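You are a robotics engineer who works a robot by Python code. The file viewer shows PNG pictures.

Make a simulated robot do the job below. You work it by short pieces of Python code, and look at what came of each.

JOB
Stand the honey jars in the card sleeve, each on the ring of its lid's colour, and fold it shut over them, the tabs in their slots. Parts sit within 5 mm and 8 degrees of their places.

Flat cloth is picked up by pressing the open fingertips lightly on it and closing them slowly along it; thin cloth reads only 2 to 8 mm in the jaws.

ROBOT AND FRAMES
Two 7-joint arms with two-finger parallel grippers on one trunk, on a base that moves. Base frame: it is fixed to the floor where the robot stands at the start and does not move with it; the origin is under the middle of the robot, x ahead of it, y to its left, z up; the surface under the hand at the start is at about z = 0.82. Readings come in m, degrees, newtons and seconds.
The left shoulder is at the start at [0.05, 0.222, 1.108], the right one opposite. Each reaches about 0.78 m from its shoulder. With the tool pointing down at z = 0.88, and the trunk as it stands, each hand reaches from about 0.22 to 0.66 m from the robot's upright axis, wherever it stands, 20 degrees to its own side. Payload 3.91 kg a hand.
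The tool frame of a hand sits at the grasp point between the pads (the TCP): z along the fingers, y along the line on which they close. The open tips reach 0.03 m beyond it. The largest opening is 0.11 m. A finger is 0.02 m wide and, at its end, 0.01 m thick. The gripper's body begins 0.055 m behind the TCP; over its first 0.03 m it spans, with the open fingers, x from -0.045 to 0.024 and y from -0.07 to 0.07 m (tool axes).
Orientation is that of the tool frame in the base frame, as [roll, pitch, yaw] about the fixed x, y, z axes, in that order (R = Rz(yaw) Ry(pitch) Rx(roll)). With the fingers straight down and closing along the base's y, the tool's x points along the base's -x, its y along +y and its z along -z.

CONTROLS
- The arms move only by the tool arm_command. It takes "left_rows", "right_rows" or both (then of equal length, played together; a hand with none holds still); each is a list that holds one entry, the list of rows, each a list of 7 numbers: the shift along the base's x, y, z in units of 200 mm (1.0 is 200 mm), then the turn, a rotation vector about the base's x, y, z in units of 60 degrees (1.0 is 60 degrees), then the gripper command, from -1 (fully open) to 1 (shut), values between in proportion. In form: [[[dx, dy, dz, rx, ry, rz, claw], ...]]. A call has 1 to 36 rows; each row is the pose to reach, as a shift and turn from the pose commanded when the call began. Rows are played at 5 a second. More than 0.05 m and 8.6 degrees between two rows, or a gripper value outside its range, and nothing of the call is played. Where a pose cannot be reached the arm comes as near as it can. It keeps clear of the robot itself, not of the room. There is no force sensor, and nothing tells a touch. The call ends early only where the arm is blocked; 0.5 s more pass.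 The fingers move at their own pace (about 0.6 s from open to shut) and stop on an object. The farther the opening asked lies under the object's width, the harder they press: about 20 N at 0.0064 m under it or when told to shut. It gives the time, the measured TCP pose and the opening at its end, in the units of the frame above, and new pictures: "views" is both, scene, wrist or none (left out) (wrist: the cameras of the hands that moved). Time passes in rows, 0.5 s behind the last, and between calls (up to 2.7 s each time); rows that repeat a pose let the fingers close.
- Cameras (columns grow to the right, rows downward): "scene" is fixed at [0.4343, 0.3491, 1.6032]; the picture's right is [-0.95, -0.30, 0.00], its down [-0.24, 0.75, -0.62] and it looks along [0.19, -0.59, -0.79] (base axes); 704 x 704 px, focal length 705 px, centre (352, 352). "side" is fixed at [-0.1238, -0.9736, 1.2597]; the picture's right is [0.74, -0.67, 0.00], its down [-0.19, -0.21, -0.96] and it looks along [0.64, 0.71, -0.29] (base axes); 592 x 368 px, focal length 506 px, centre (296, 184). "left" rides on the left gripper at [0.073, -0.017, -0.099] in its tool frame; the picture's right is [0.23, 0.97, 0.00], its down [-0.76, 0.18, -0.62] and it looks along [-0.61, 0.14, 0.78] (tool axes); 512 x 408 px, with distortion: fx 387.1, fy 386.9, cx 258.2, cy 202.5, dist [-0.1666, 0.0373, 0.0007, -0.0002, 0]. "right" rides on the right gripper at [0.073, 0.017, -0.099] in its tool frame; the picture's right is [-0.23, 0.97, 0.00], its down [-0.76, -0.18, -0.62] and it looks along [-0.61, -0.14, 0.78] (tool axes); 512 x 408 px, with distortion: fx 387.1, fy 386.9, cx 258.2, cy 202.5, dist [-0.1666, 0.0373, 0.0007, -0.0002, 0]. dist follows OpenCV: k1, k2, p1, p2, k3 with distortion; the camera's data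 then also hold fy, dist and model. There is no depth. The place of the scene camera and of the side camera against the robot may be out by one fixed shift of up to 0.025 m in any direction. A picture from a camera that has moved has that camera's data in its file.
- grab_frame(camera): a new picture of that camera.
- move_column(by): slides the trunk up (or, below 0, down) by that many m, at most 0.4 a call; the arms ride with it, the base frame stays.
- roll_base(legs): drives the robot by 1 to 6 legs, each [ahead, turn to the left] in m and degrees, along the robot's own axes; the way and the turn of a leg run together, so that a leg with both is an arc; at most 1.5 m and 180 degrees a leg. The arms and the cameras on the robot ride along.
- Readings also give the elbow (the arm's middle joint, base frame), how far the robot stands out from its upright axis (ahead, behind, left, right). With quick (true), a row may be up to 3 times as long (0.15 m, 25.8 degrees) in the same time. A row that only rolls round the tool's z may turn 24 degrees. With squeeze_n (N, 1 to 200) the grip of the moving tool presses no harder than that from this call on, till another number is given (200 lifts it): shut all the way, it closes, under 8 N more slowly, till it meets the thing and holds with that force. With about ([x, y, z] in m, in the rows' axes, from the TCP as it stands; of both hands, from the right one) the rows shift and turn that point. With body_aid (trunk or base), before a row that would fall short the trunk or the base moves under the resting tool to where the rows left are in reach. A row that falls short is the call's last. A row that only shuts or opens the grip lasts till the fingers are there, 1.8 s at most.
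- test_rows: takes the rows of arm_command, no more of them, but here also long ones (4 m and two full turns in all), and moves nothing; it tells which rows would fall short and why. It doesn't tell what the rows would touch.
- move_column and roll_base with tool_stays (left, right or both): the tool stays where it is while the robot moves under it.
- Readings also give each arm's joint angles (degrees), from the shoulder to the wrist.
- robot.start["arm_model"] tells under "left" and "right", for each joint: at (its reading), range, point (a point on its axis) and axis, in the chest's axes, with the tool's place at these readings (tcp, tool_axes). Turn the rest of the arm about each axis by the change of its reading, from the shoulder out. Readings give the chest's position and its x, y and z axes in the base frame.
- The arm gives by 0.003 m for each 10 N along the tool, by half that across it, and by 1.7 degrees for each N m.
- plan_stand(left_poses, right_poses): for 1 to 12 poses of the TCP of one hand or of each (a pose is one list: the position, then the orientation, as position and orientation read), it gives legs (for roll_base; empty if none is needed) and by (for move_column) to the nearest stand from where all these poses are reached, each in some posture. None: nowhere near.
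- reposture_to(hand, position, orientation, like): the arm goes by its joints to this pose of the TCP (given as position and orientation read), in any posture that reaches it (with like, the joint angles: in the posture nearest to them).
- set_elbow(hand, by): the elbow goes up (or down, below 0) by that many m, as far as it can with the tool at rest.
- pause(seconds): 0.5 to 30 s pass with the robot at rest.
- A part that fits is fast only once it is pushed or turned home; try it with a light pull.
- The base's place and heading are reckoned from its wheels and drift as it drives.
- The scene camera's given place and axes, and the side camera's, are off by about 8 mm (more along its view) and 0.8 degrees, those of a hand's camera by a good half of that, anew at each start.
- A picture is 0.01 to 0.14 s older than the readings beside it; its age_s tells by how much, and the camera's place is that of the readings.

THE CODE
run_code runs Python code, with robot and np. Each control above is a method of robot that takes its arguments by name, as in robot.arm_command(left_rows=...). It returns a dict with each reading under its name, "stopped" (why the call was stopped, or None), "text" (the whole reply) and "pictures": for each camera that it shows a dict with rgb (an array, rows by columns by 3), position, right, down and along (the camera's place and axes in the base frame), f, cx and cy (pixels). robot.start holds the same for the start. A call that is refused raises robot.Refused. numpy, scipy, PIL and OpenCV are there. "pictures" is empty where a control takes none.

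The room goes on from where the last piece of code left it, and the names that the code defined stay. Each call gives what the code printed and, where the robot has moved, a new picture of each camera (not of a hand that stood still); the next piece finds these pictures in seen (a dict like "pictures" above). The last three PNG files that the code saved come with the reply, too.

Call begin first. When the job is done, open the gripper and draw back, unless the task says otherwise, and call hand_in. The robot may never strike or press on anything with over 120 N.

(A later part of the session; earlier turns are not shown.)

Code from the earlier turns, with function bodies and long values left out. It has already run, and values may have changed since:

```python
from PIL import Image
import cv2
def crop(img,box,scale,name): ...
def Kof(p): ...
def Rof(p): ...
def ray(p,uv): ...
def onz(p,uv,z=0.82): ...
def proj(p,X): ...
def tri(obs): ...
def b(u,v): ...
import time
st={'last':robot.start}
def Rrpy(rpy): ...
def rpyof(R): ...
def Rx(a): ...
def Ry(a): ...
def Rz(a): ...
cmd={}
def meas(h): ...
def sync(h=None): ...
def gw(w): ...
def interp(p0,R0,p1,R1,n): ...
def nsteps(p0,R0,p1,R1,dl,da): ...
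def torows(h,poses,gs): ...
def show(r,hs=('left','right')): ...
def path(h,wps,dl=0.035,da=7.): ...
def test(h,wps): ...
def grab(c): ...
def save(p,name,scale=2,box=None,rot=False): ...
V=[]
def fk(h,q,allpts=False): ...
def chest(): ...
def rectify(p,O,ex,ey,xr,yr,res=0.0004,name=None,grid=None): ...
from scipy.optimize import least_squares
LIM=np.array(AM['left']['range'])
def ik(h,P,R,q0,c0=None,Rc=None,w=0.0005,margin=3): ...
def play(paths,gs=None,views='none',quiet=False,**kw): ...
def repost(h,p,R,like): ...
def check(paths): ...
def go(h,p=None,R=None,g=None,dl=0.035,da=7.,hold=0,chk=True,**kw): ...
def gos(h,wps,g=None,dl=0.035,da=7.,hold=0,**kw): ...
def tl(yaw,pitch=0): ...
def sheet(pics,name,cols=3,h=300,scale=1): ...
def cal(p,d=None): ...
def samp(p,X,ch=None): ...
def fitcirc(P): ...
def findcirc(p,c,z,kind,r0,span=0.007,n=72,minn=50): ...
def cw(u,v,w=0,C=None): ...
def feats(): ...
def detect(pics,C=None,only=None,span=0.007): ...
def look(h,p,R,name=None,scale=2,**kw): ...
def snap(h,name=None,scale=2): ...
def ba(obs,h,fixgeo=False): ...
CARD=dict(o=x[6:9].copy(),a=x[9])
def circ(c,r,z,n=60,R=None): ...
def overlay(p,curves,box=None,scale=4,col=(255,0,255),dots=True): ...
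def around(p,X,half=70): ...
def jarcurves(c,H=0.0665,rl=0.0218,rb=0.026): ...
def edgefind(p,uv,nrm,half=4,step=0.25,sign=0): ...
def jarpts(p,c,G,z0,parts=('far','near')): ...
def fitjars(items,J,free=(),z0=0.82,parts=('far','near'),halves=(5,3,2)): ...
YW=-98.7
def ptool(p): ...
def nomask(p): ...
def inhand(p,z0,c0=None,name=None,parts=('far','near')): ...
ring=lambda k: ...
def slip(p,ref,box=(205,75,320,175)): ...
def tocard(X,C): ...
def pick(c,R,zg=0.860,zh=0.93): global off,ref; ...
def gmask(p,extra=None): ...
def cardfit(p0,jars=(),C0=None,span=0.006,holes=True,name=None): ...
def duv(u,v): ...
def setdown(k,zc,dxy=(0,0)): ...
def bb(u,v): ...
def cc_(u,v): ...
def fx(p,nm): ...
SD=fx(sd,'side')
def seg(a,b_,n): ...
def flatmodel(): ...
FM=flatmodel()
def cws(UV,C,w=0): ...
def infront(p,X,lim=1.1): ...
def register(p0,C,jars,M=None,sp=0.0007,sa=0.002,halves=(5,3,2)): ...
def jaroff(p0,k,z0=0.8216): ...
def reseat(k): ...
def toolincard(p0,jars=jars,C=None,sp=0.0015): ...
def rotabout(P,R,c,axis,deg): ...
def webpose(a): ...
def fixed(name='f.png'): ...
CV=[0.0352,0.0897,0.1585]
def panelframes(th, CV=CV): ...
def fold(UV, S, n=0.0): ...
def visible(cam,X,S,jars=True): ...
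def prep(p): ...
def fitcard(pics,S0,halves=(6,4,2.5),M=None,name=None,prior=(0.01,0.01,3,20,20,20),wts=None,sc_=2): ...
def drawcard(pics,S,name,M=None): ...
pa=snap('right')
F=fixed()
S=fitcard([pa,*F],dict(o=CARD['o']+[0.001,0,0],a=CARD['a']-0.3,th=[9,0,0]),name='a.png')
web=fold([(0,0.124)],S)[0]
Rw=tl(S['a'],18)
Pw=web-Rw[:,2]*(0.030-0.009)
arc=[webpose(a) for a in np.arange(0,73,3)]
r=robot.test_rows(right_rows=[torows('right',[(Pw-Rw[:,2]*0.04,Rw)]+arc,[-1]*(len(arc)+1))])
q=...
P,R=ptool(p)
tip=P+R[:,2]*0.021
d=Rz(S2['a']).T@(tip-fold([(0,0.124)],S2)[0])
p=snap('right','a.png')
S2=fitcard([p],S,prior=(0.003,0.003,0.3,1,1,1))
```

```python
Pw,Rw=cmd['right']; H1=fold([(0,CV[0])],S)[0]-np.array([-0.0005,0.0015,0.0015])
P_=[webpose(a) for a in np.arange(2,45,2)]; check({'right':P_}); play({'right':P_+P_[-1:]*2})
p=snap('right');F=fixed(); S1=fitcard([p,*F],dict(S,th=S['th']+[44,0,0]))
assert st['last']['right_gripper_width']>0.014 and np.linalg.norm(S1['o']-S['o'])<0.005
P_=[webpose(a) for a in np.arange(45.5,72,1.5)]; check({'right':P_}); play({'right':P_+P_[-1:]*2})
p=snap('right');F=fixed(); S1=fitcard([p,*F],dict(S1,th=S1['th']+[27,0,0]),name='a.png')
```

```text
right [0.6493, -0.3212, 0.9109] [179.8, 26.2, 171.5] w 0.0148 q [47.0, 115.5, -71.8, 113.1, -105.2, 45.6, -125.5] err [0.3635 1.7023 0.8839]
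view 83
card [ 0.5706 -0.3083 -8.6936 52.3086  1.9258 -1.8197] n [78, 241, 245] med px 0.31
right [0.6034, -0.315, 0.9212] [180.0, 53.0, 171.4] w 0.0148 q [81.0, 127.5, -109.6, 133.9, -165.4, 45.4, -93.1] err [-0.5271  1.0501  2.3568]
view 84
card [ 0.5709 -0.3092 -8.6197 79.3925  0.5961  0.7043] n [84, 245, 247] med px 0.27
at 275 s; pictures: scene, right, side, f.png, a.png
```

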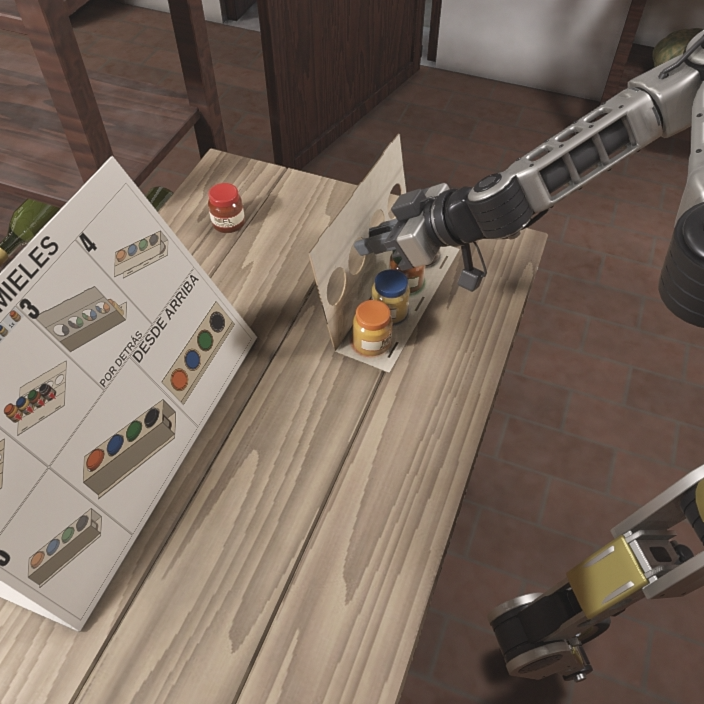

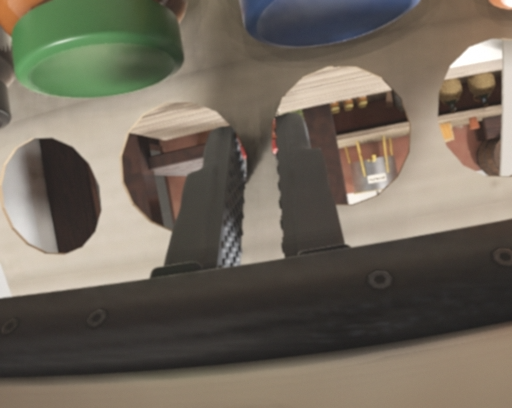

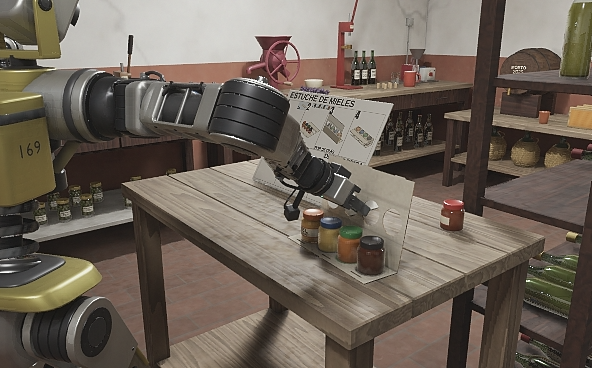

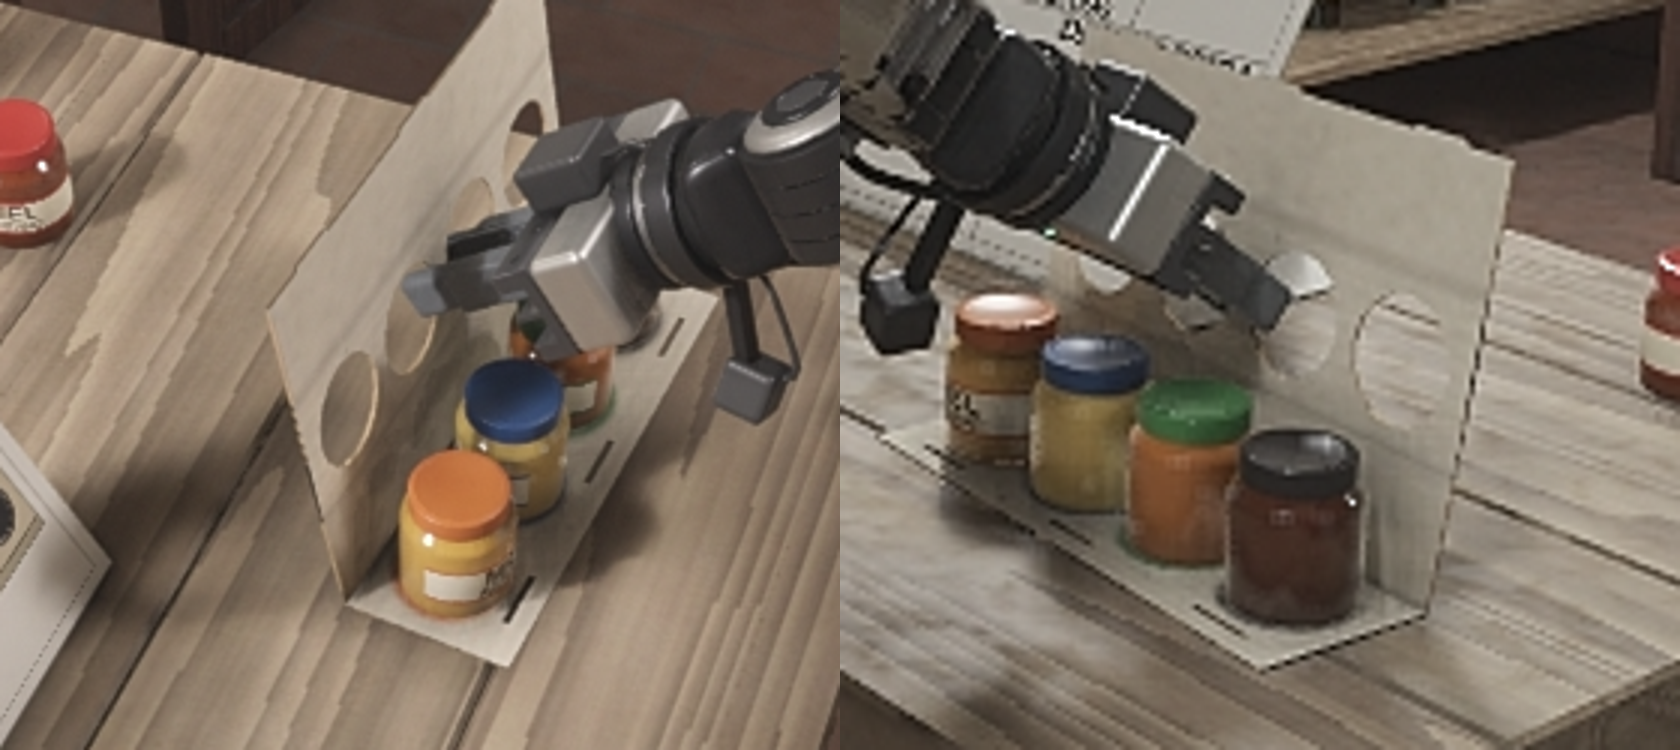

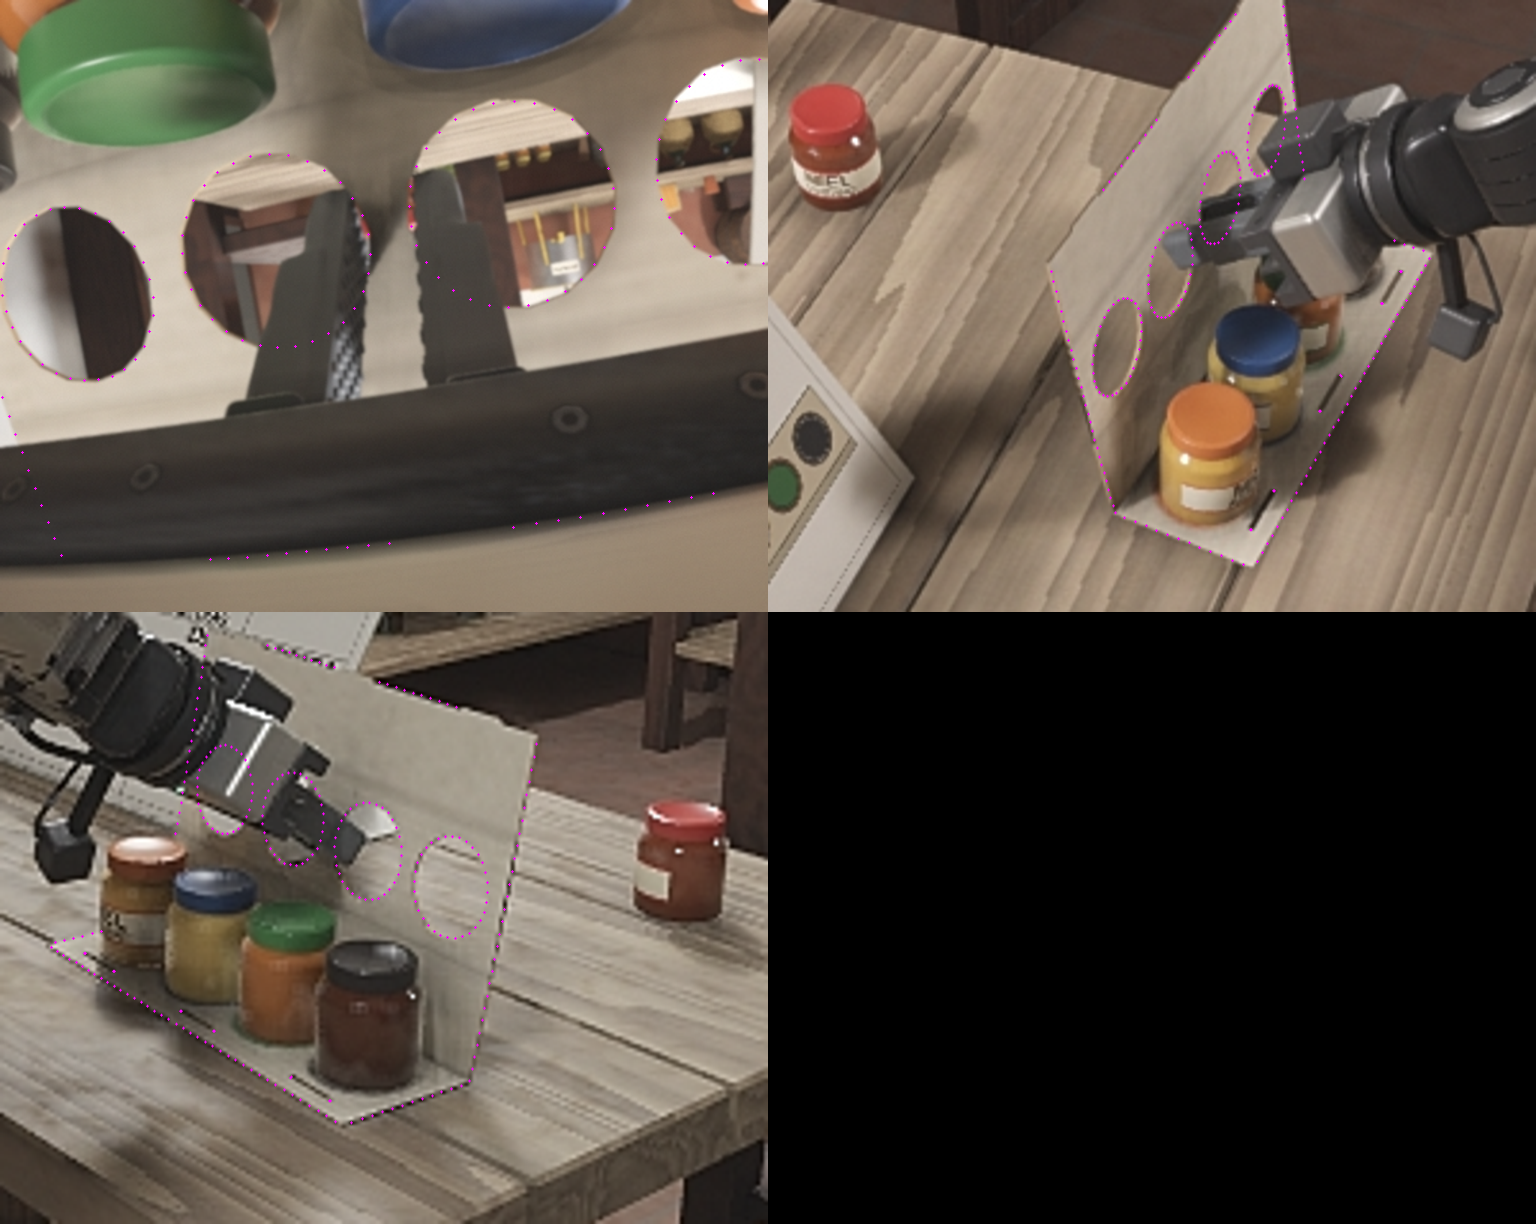

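```python
P_=[webpose(a) for a in np.arange(69,43,-2)]; check({'right':P_}); play({'right':P_+P_[-1:]})
go('right',g=gw(0.028),hold=3,quiet=True)
P,R=cmd['right']
go('right',P-R[:,2]*0.045,dl=0.008,hold=2)
go('right',(0.58,-0.315,1.0),tl(-9,-10),g=-1.,hold=3)
p=snap('right');F=fixed()
def thscan(pics,S,idx,vals):
    out=[]
    for v in vals:
        th=np.array(S['th'],float);th[idx]=v;S_=dict(S,th=th);X=fold(FM[:,:2],S_);X2=fold(FM[:,:2]+FM[:,2:]*1e-4,S_);sc0=0
        for p in pics:
            k=infront(p,X)&visible(p['position'],X,S_)
            uv=proj(p,X[k]);t=proj(p,X2[k])-uv;t/=np.linalg.norm(t,axis=1)[:,None];n=np.c_[t[:,1],-t[:,0]]
            e,ok=edgefind(p,uv,n,2);sc0+=(ok&(np.linalg.norm(e-uv,axis=1)<1.3)).sum()
        out.append(sc0)
    print(dict(zip(np.round(vals,1).tolist(),[int(o) for o in out]))); return vals[int(np.argmax(out))]
t=thscan(F,dict(S1,th=[45,-2,0]),0,np.arange(25,62,2.))
S=fitcard([p,*F],dict(S1,th=[t,-2,0]),name='a.png')
```

```text
right [0.6471, -0.3223, 0.912] [179.8, 26.9, 171.5] w 0.0147 q [66.0, 114.6, -83.8, 114.0, -109.2, 52.9, -127.9] err [-0.2705  0.3639  1.2796]
right [0.6266, -0.316, 0.9525] [179.8, 26.9, 171.5] w 0.0275 q [66.6, 119.6, -77.5, 119.5, -104.8, 58.6, -129.5] err [-0.5736  3.5891  1.6843]
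right [0.5767, -0.3121, 1.0031] [179.7, 10.2, 171.0] w 0.1099 q [67.3, 120.8, -65.1, 117.4, -84.1, 81.5, -138.0] err [-3.3  2.9  3.1]
view 85
{25.0: 332, 27.0: 321, 29.0: 319, 31.0: 312, 33.0: 322, 35.0: 316, 37.0: 323, 39.0: 317, 41.0: 335, 43.0: 435, 45.0: 521, 47.0: 496, 49.0: 346, 51.0: 310, 53.0: 317, 55.0: 331, 57.0: 330, 59.0: 328, 61.0: 330}
card [ 0.5706 -0.3087 -8.7323 45.0358 -0.9527 -0.1588] n [115, 256, 268] med px 0.18
at 282 s; pictures: scene, right, side, f.png, a.png
```

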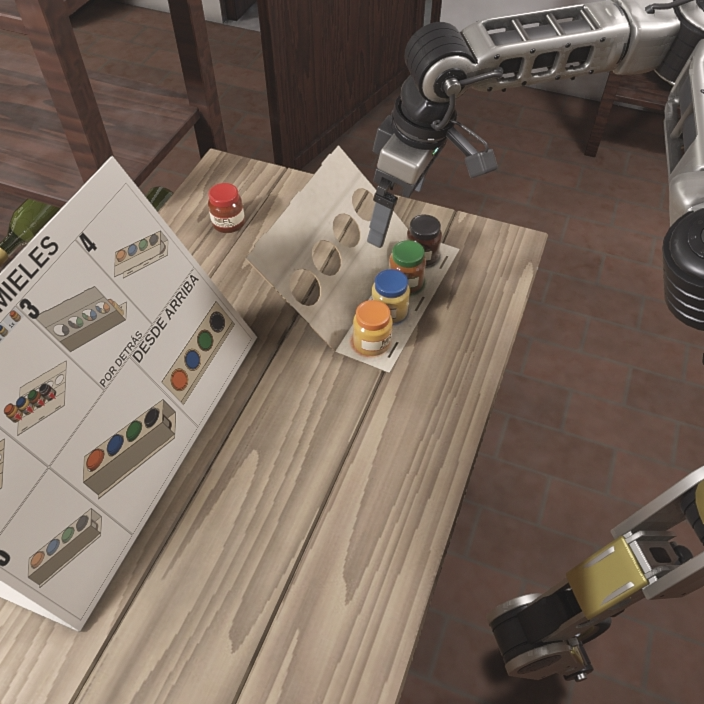

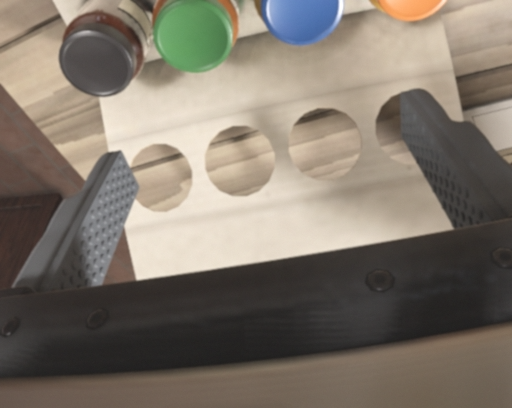

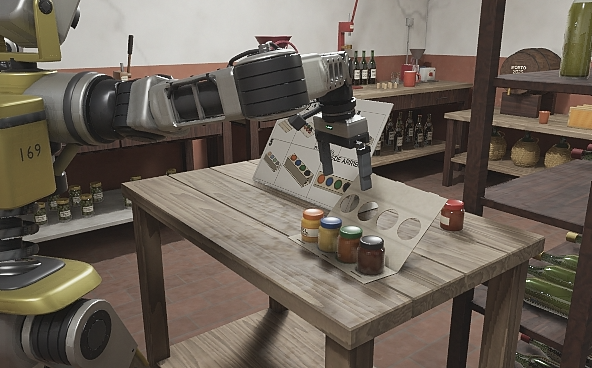

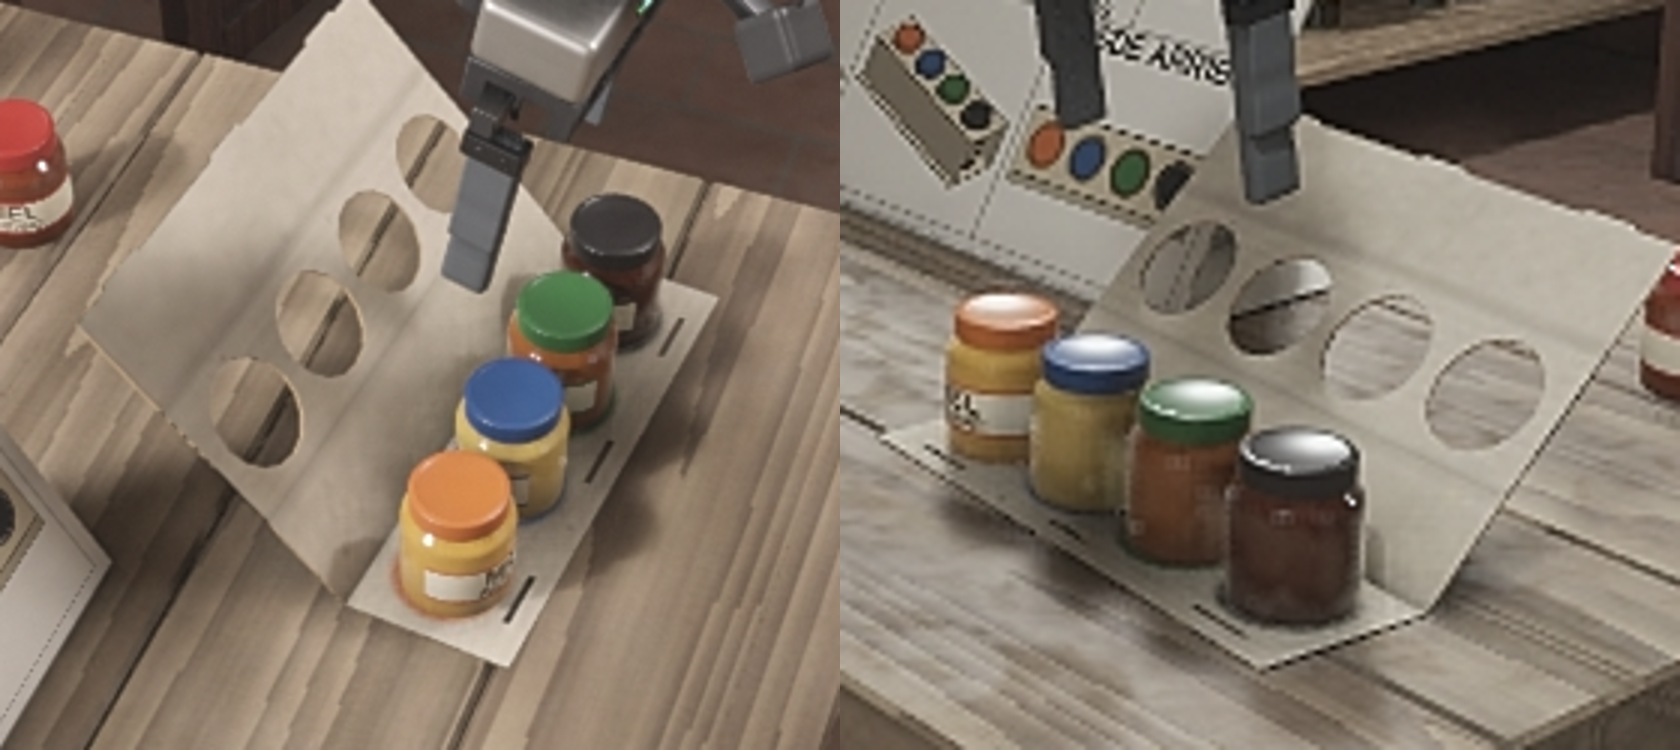

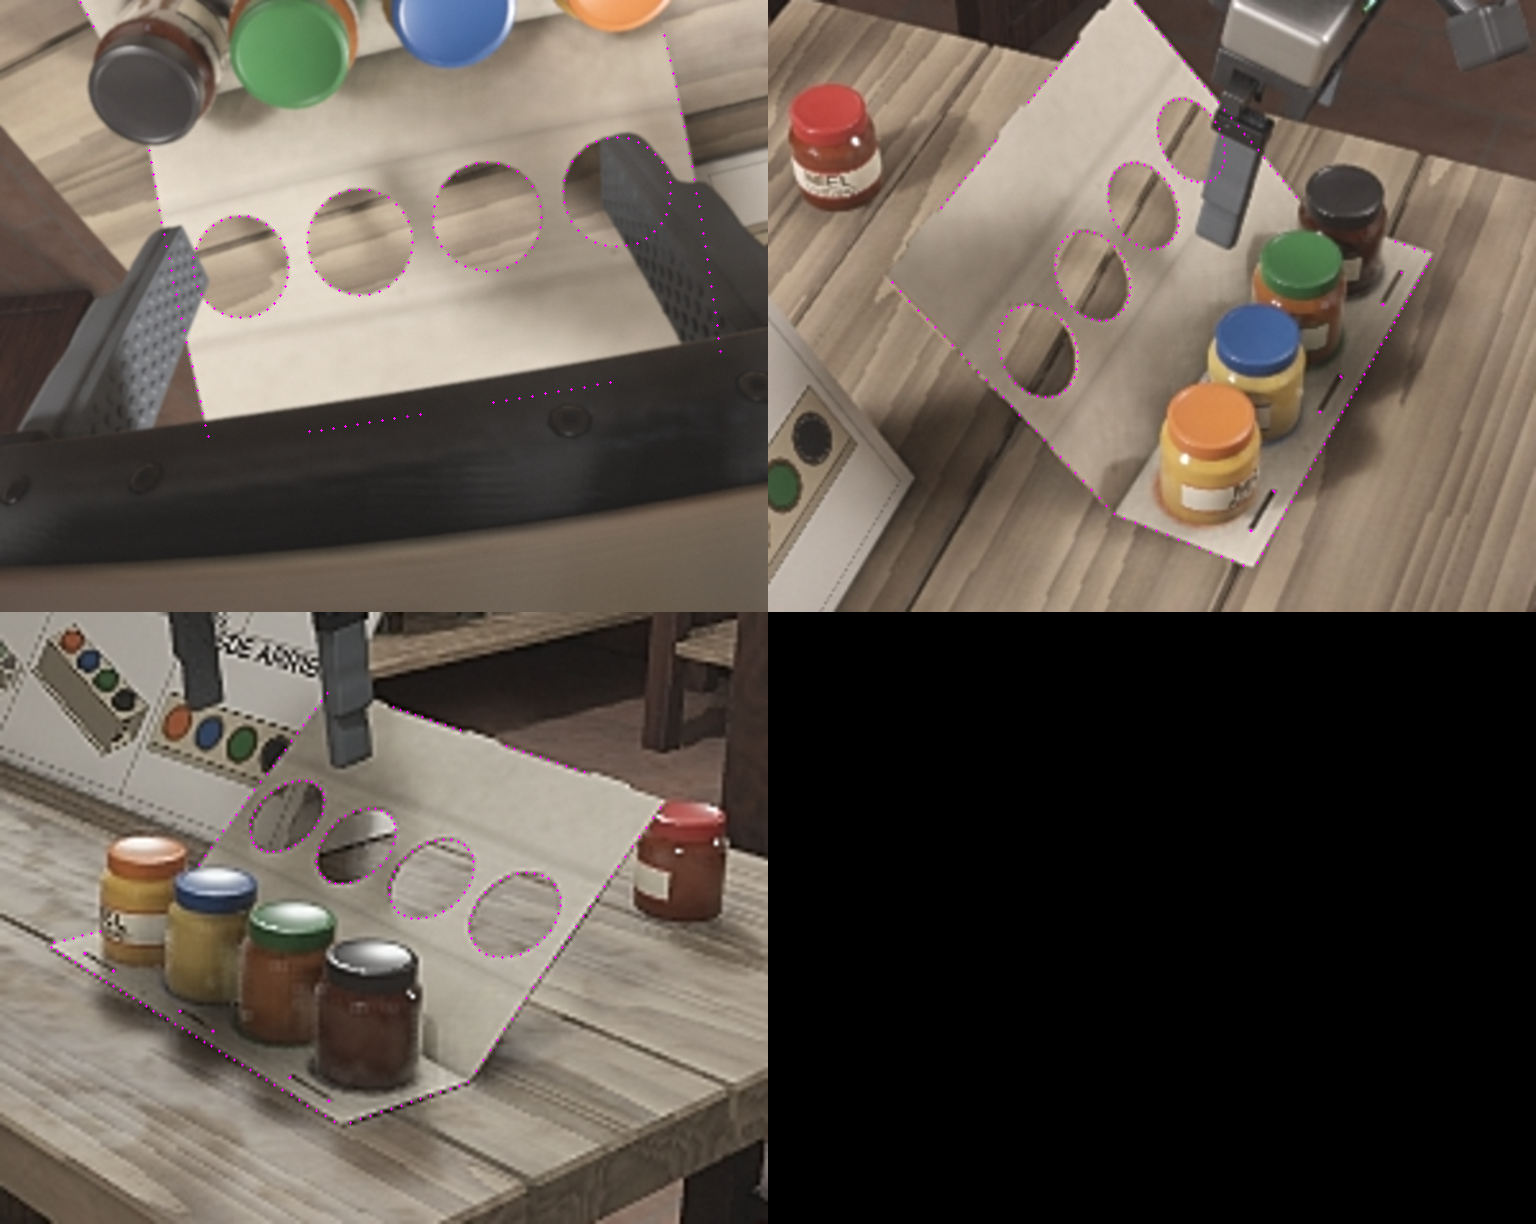

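```python
def jaroffsets(views,S,use):
    Q=[];items=[]
    for p,ks in zip(views,use):
        S_=fitcard([p],S,prior=(0.003,0.003,0.3,1,1,1))
        # express the camera in the common card frame
        q=prep(p); q=dict(q); Rr=Rz(S['a']-S_['a']); q['position']=S['o']+Rr@(q['position']-S_['o'])
        for k in ('right','down','along'): q[k]=Rr@q[k]
        Q.append(q); items+=[(q,str(k)) for k in ks]
    C_,_=fitjars(items,{str(k):cw((k-1.5)*0.0618,0,0,S) for k in range(4)},z0=S['o'][2])
    O={int(k):(tocard(C_[k],S)-[(int(k)-1.5)*0.0618,0]) for k in C_}
    for k in O: print(k,O[k]*1000)
    return O,Q,C_
n3=len(V)
look('right',(0.55,-0.265,1.0),tl(-9,0))
look('right',(0.54,-0.35,1.0),tl(-9,0))
O,Q,C_=jaroffsets(V[n3:],S,[(1,2,3),(0,1,2)])
sheet(V[n3:],'a.png',cols=2,scale=1.5)
Sx=fx(seen['scene'],'scene')
print(tri([(Sx,(186,60)),(SD,(584,250))]),tri([(Sx,(62,60)),(SD,(484,100))]))
```

```text
right [0.5482, -0.2652, 1.0016] [180.0, 0.1, 171.1] w 0.1099 q [65.8, 115.0, -60.7, 120.4, -77.9, 91.0, -129.3] err [-1.8 -0.2  1.6]
view 86
right [0.5379, -0.3473, 1.0027] [180.0, 0.1, 171.1] w 0.1099 q [67.7, 125.7, -67.3, 113.9, -76.6, 88.5, -146.8] err [-2.1  2.7  2.7]
view 87
card [ 0.5708 -0.3096 -8.607  48.323  -7.2605 -0.1588] n [146] med px 0.22
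card [ 0.5714 -0.3092 -8.5166 47.1083 -3.3981 -0.1588] n [122] med px 0.21
n 344 med res 0.18498376988408569
0 [-0.4281  0.9487]
1 [-1.1817  1.288 ]
2 [-0.4448 -0.6013]
3 [ 0.0122 -2.7068]
(array([ 1.0349, -0.6421,  0.8538]), [0.06145601077528248, 0.06145601077528196]) (array([ 1.0436, -0.3362,  1.0921]), [0.0022403532964659985, 0.002240353296466062])
at 284 s; pictures: scene, right, side, a.png
```

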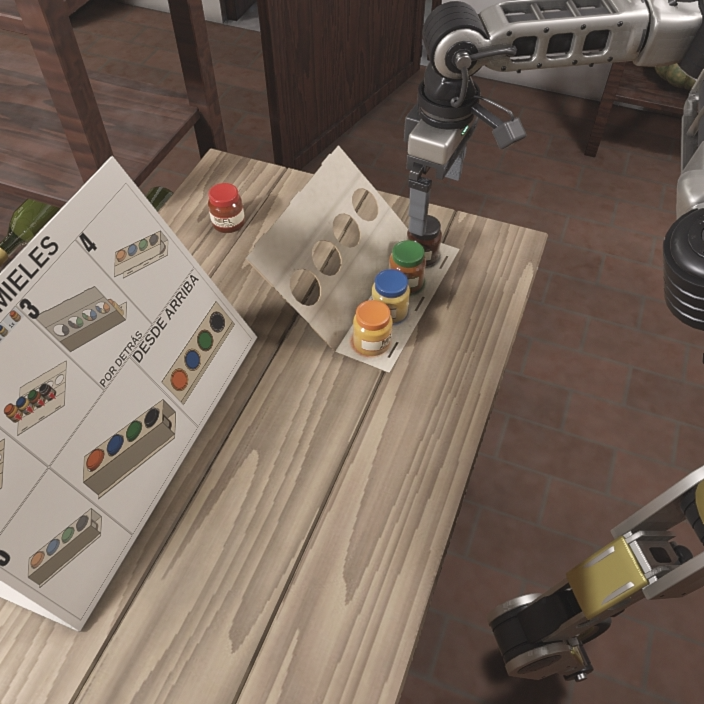

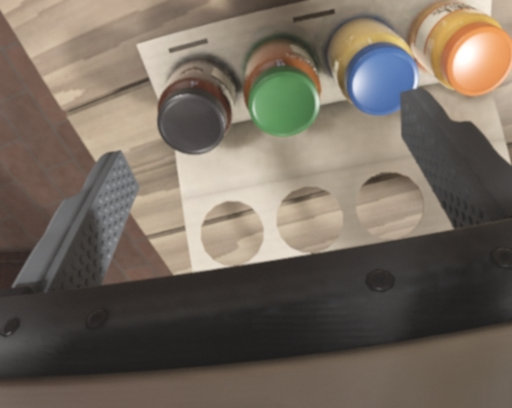

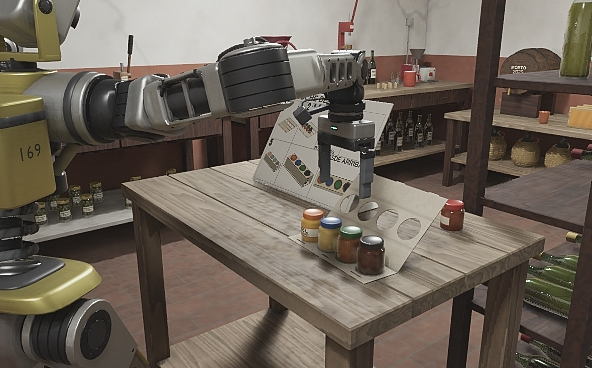

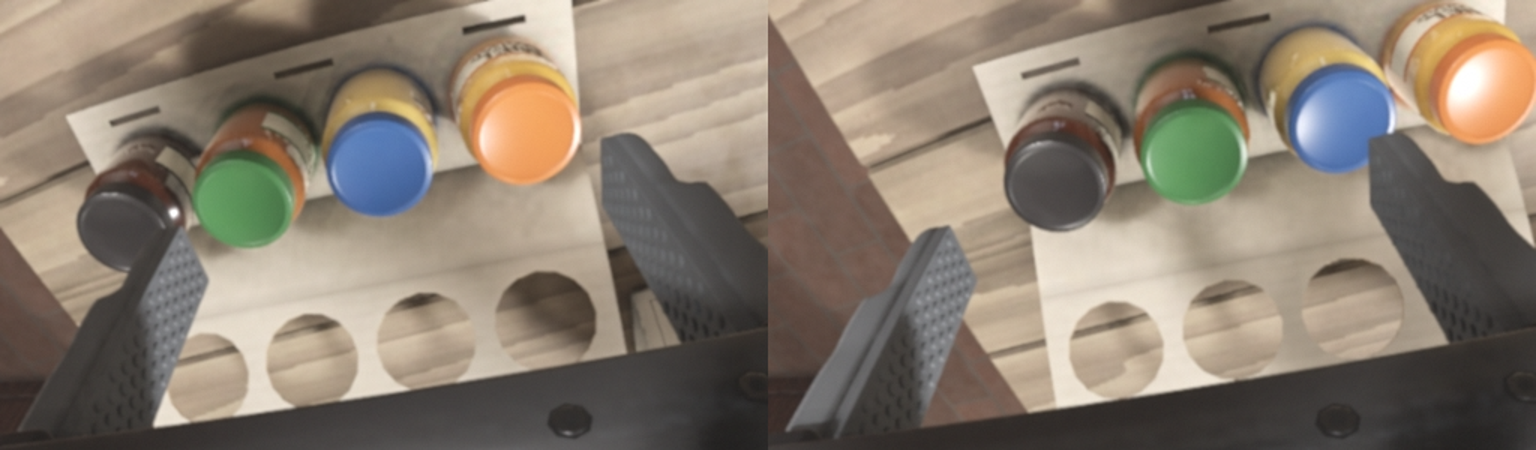

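```python
CARD=dict(o=S['o'].copy(),a=-8.65); S['a']=-8.65
def jaroff2(p0,k,S):
    S_=fitcard([p0],S,prior=(0.002,0.002,0.1,0.5,0.5,0.5))
    C,_=fitjars([(nomask(p0),'j')],{'j':cw((k-1.5)*0.0618,0,0,S_)},z0=S['o'][2],halves=(8,5,3,2))
    o=tocard(C['j'],S_)-[(k-1.5)*0.0618,0]; t=tocard(ptool(p0)[0],S_)-[(k-1.5)*0.0618,0]
    print('jar',k,'off',o*1000,'tool',t*1000); return o,t
c=ring(3)[:2]+duv(-0.001,-0.002)
gos('right',[((0.56,-0.25,0.99),tl(-60)),((*c,0.935),tl(YW))],g=gw(0.063),hold=2)
go('right',(*c,0.862),dl=0.01,hold=3)
o,t=jaroff2(snap('right','a.png'),3,S)
```

```text
right [0.5826, -0.2162, 0.9363] [179.8, 0.1, 81.2] w 0.0626 q [53.9, 102.4, -60.0, 116.9, -86.1, 81.9, -31.5] err [0.1897 1.6064 1.3   ]
right [0.5823, -0.2173, 0.8635] [179.8, 0.1, 81.3] w 0.0626 q [47.4, 99.1, -67.6, 114.8, -92.9, 69.5, -30.2] err [-0.1103  0.5064  1.5   ]
view 88
card [ 0.5716 -0.31   -8.3172 44.9862 -0.9023 -0.1588] n [31] med px 0.35
n 34 med res 0.30091541571081737
jar 3 off [-0.0655 -2.953 ] tool [ 0.8812 -2.2558]
at 290 s; pictures: scene, right, side, a.png
```

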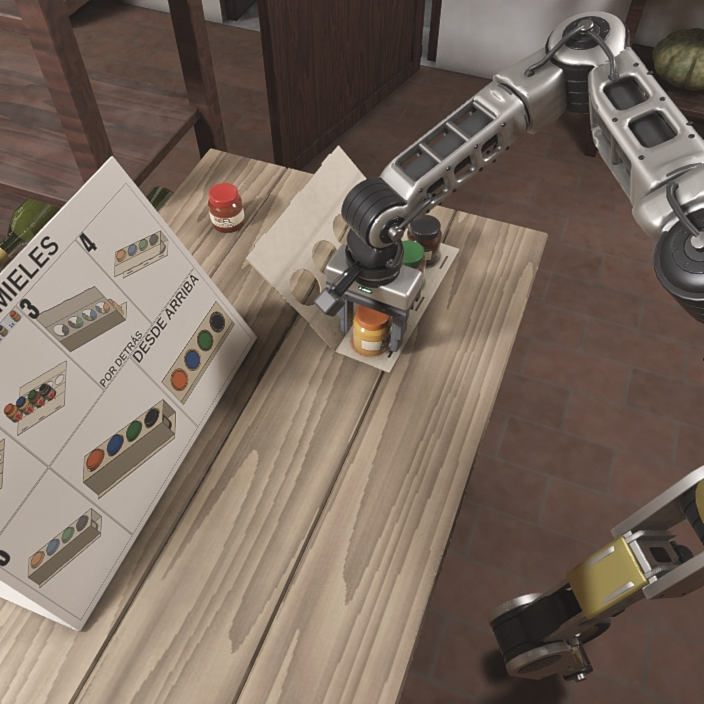

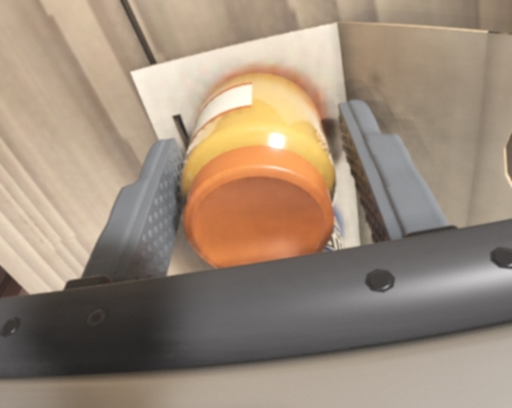

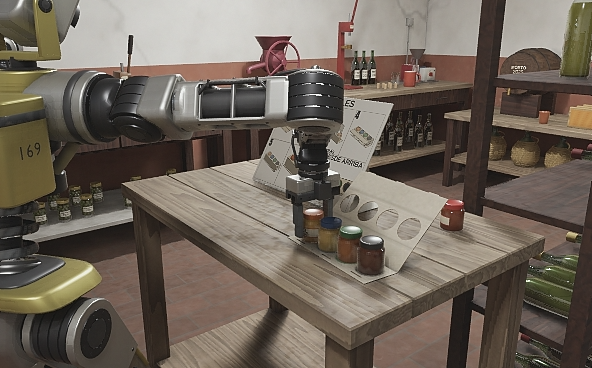

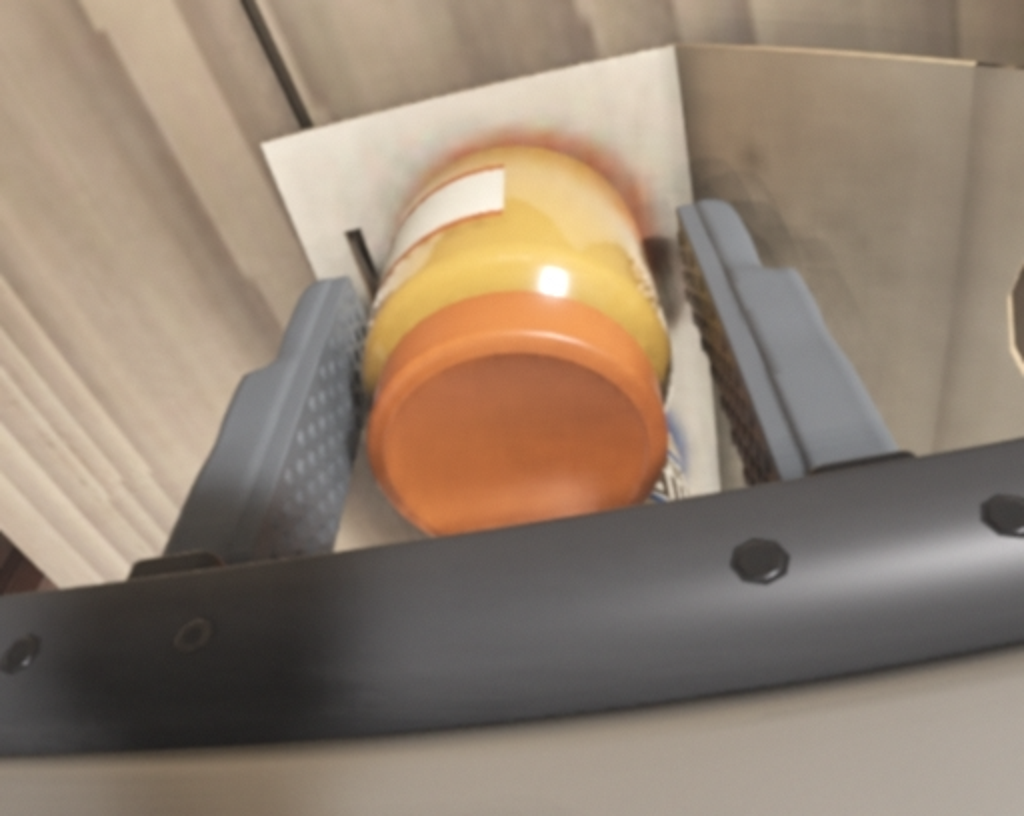

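```python
go('right',cmd['right'][0]+[0,0,-0.001],g=gw(0.056),hold=1,quiet=True); go('right',g=1.,hold=4,quiet=True)
z=cmd['right'][0][2]
go('right',cmd['right'][0]+[0,0,0.003],dl=0.002,hold=1,quiet=True)
go('right',cmd['right'][0]+np.r_[duv(-0.0002,0.0026),0],hold=2,quiet=True)
go('right',np.r_[cmd['right'][0][:2],z-0.0005],dl=0.002,hold=2,quiet=True)
go('right',g=gw(0.056),hold=3,quiet=True); go('right',g=gw(0.063),hold=2,quiet=True)
o,t=jaroff2(snap('right'),3,S)
go('right',cmd['right'][0]+[0,0,0.085],dl=0.02,quiet=True)
gos('right',[((0.56,-0.25,0.99),tl(-60))],g=-1.,quiet=True)
n3=len(V)
look('right',(0.55,-0.265,1.0),tl(-9,0))
look('right',(0.54,-0.35,1.0),tl(-9,0))
O,Q,C_=jaroffsets(V[n3:],S,[(1,2,3),(0,1,2)])
```

```text
view 89
card [ 0.5709 -0.3099 -8.2979 44.9291 -0.9096 -0.1588] n [32] med px 0.39
n 31 med res 0.2964257254538743
jar 3 off [ 0.0381 -0.1181] tool [ 0.9973 -0.0025]
right [0.5486, -0.2626, 1.0016] [179.8, -0.1, 171.1] w 0.1103 q [62.0, 115.6, -57.6, 120.1, -76.4, 89.7, -129.8] err [-1.4  2.4  1.6]
view 90
right [0.539, -0.3514, 1.0026] [179.8, -0.1, 171.1] w 0.1103 q [65.5, 126.4, -66.1, 113.0, -75.2, 87.6, -148.2] err [-1.  -1.4  2.6]
view 91
card [ 0.5716 -0.308  -8.6192 46.98   -3.2332 -0.1588] n [153] med px 0.2
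card [ 0.5704 -0.3102 -8.5541 46.9535 -3.7587 -0.1588] n [117] med px 0.22
n 343 med res 0.1907103420483106
0 [-0.3635  1.0306]
1 [-1.1227  1.281 ]
2 [-0.404  -0.6311]
3 [0.0692 0.0107]
at 303 s; pictures: scene, right, side
```

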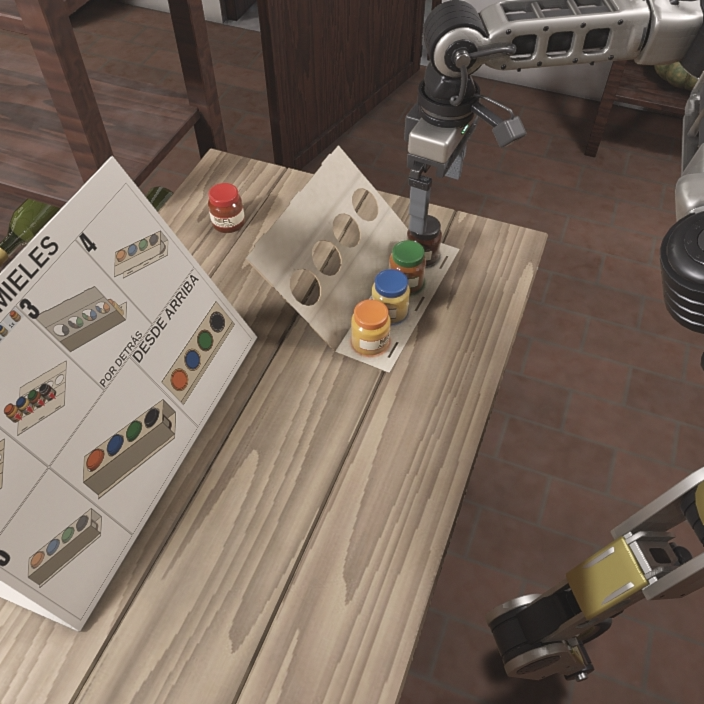

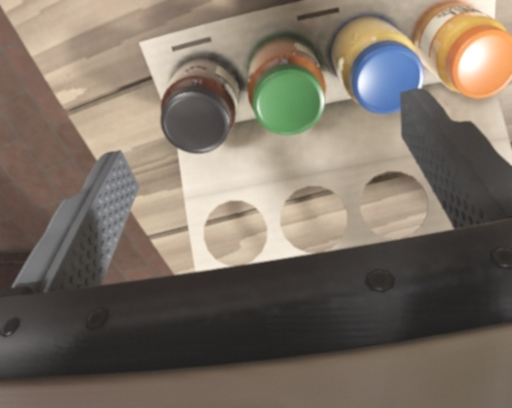

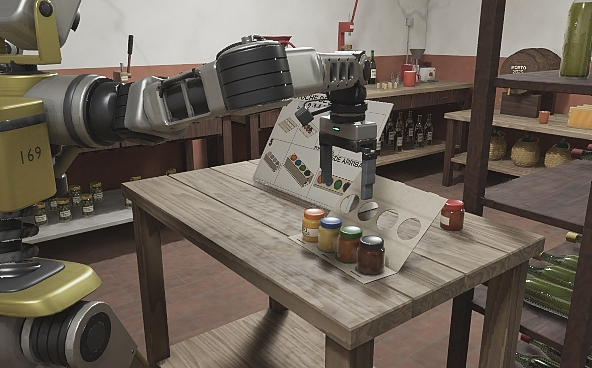

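```python
def wallframe(S):
    o,a,v0=panelframes(S['th'])[3]; Rc=Rz(S['a']); ca,sa=np.cos(np.radians(a)),np.sin(np.radians(a))
    ev=Rc@np.array([ca,0,sa]);n=Rc@np.array([-sa,0,ca]);U=Rc[:,1]
    return S['o']+Rc@np.array([o[0],0,o[1]-0.0005]),np.c_[ev,U,n]
def grasp0(beta=20,d=0.021,ov=0.018):
    cb,sb=np.cos(np.radians(beta)),np.sin(np.radians(beta))
    z=np.array([sb,cb,0]);x=np.array([-cb,sb,0]);y=np.cross(z,x)
    return np.array([d,-0.13,0])+z*(ov-0.03),np.c_[x,y,z]
GR=grasp0()
def toolfor(S,th=None,G=None):
    G=G or GR
    O,R=wallframe(S if th is None else dict(S,th=np.array(th,float))); return O+R@G[0],R@G[1]
def thpath(keys,step=2.5):
    out=[np.array(keys[0],float)]
    for k in keys[1:]:
        k=np.array(k,float);a=out[-1];n=max(1,int(np.ceil(max(abs((k-a).sum()),np.abs(k-a).max(),np.abs(np.cumsum(k-a)).max())/step)))
        out+=[a+(k-a)*t for t in np.arange(1,n+1)/n]
    return out
KEYS=[(45,0,0),(85,20,10),(90,60,35),(90,80,60),(90,86,90),(90,90,90)]
TP=thpath(KEYS,15)
def evalstand(x_,y_,hd,zc,q0,verbose=False,w=0.0005):
    c0=np.array([x_,y_,zc]);Rc=Rz(hd);q=np.array(q0,float);rows=[]
    for th in TP:
        P,R=toolfor(S,th); q,e,a=ik('right',P,R,q,c0,Rc,w)
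        el=Rc@fk('right',q,True)[2][3]+c0
        rows.append(np.r_[th,q,e*1000,el])
    rows=np.array(rows)
    if verbose: print(rows.round(2))
    return rows
for q0 in ([30,30,-20,90,0,40,100],[30,30,-20,90,0,40,-100],[50,60,-60,90,60,40,-120],[50,60,-60,90,-100,-40,60]):
    r=evalstand(0.52,-0.95,78,1.11,q0); print(r[[0,len(r)//2,-1]].round(2))
```

```text
[[  45.      0.      0.     -3.27  -20.    -21.32   98.56   62.65   27.47  -42.63    0.      0.64   -0.92    0.83]
 [  89.     52.     30.     52.06    9.38  -88.23   95.7   138.44   62.99 -169.      0.      0.82   -0.72    0.93]
 [  90.     90.     90.    102.2    -4.04 -144.     89.91  161.     41.36 -169.     33.45    0.78   -0.65    1.16]]
[[  45.      0.      0.      4.08   -6.18  -33.64   98.56   82.89   42.82  -50.86    0.      0.71   -0.9     0.82]
 [  89.     52.     30.     52.06    9.38  -88.23   95.7   138.44   62.99 -169.      0.      0.82   -0.72    0.93]
 [  90.     90.     90.    102.2    -4.04 -144.     89.91  161.     41.36 -169.     33.45    0.78   -0.65    1.16]]
[[  45.      0.      0.     34.06   17.12  -72.07   98.56  113.87   81.35  -44.57    0.      0.85   -0.8     0.87]
 [  89.     52.     30.     66.81    7.77 -104.29   95.7   146.8    72.22 -156.01    0.      0.82   -0.69    0.99]
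 [  90.     90.     90.    102.2    -4.04 -144.     89.91  161.     41.36 -169.     33.45    0.78   -0.65    1.16]]
[[  45.      0.      0.     22.86   12.09  -58.53   98.56  -75.37  -69.73  131.22    0.      0.82   -0.84    0.84]
 [  89.     52.     30.     48.49    9.13  -84.35   95.7   -43.31  -60.55    7.94    0.      0.82   -0.73    0.91]
 [  90.     90.     90.     70.44   -4.87 -106.41   85.61    0.93  -87.13  -74.77    0.      0.76   -0.67    1.01]]
at 303 s; pictures: none, as the robot has not moved
```

```python
t0=time.time()
for (x_,y_,hd) in [(0.40,-0.89,60),(0.45,-0.90,70),(0.35,-0.87,55),(0.42,-0.90,80),(0.5,-0.92,70)]:
  for zc in (1.11,1.0):
    r=evalstand(x_,y_,hd,zc,[30,30,-60,100,-70,-60,130])
    q=r[:,3:10]; mg=np.minimum(q-LIM[:,0],LIM[:,1]-q).min(0)
    ls=np.array([x_,y_,zc])+Rz(hd)@[0.05,0.222,0]
    print((x_,y_,hd,zc),'err',r[:,10].max().round(1),'margin',mg.round(0),'q6',q[:,5].max().round(0),'first',q[0].round(0),'last',q[-1].round(0),'elb',r[0,11:].round(2),r[-1,11:].round(2),'Lsh',np.linalg.norm(ls[:2]-[0.54,-0.30]).round(2))
print(time.time()-t0)
```

```text
(0.4, -0.89, 60, 1.11) err 0.0 margin [85. 18. 24. 39. 93. 36. 33.] q6 -50.0 first [ 27.  21. -64. 103. -69. -57. 139.] last [  85.   -5. -123.  100.    5.  -79.  -61.] elb [ 0.76 -0.88  0.86] [ 0.73 -0.68  1.08] Lsh 0.53
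(0.4, -0.89, 60, 1.0) err 0.0 margin [ 54.  13.  22.  27. 115.  43.  51.] q6 -61.0 first [ 40.  22. -63. 116. -48. -65. 121.] last [ 116.  -10. -125.  110.   28.  -72.  -49.] elb [ 0.8  -0.84  0.79] [ 0.69 -0.69  1.12] Lsh 0.53
(0.45, -0.9, 70, 1.11) err 0.0 margin [90. 22. 32. 36. 92. 27. 37.] q6 -58.0 first [ 24.  22. -64. 107. -71. -68. 135.] last [  77.   -1. -115.  100.    3.  -88.  -68.] elb [ 0.81 -0.85  0.86] [ 0.75 -0.65  1.04] Lsh 0.55
(0.45, -0.9, 70, 1.0) err 0.0 margin [ 65.  19.  30.  23. 110.  29.  56.] q6 -70.0 first [ 35.  22. -61. 121. -54. -74. 116.] last [ 105.   -4. -117.  110.   27.  -86.  -58.] elb [ 0.82 -0.8   0.77] [ 0.74 -0.65  1.07] Lsh 0.55
(0.35, -0.87, 55, 1.11) err 0.0 margin [81. 21. 21. 37. 92. 41. 29.] q6 -43.0 first [ 28.  24. -62. 102. -69. -50. 143.] last [  89.   -2. -126.  104.    2.  -74.  -58.] elb [ 0.73 -0.9   0.87] [ 0.71 -0.7   1.09] Lsh 0.53
(0.35, -0.87, 55, 1.0) err 0.0 margin [ 50.  15.  18.  27. 117.  49.  49.] q6 -53.0 first [ 40.  26. -61. 116. -45. -56. 123.] last [ 120.   -8. -129.  114.   22.  -66.  -44.] elb [ 0.76 -0.87  0.79] [ 0.66 -0.71  1.14] Lsh 0.53
(0.42, -0.9, 80, 1.11) err 0.0 margin [82. 41. 40. 27. 91. 22. 35.] q6 -59.0 first [ 16.  35. -55. 115. -70. -71. 137.] last [  69.   18. -107.  111.   -7.  -93.  -75.] elb [ 0.82 -0.84  0.87] [ 0.77 -0.64  1.  ] Lsh 0.61
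(0.42, -0.9, 80, 1.0) err 0.0 margin [ 78.  40.  39.  14. 110.  18.  56.] q6 -68.0 first [ 23.  34. -47. 130. -54. -73. 116.] last [  92.   17. -108.  121.   16.  -97.  -71.] elb [ 0.82 -0.81  0.77] [ 0.77 -0.62  1.  ] Lsh 0.61
(0.5, -0.92, 70, 1.11) err 0.0 margin [93. 12. 32. 44. 91. 29. 39.] q6 -61.0 first [ 27.  13. -67. 100. -72. -71. 133.] last [  77.  -11. -115.   89.    7.  -86.  -68.] elb [ 0.82 -0.83  0.85] [ 0.75 -0.66  1.04] Lsh 0.55
(0.5, -0.92, 70, 1.0) err 0.0 margin [ 60.   7.  28.  31. 111.  33.  53.] q6 -74.0 first [ 43.  15. -71. 113. -53. -82. 119.] last [ 110.  -16. -119.   99.   35.  -81.  -56.] elb [ 0.85 -0.77  0.79] [ 0.72 -0.66  1.09] Lsh 0.55
54.48663139343262
at 303 s; pictures: none, as the robot has not moved
```

```python
def rb(p):
    c0,Rc=chest(); return np.r_[(Rc@np.r_[p[:2],0]+c0)[:2],p[2]]
def head(): return st['last']['robot x, y, heading'][2]
def drive(legs,**kw):
    r=robot.roll_base(legs=legs,**kw); st['last']=r; sync(); print(r.get('stopped'),r['robot x, y, heading'],r['chest position'],r['stands out']); return r
gos('right',[((0.52,-0.25,1.04),tl(0)),(rb((0.42,-0.22,1.06)),tl(head(),-30))])
drive([[-0.2,0],[0,-123.5]])
p=snap('right');save(p,'a.png',2,rot=True)
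```

```text
right [0.5523, 0.0507, 1.06] [179.8, 30.0, -146.6] w 0.1103 q [80.2, 56.3, -55.0, 127.7, -106.6, 102.6, -116.9] err [-1.182  1.986  0.   ]
None [-0.0759, -0.11, -89.3] [-0.08, -0.1088, 1.1216] [0.443, 0.293, 0.57, 0.529]
view 92
at 313 s; pictures: scene, right, left, side, a.png
```

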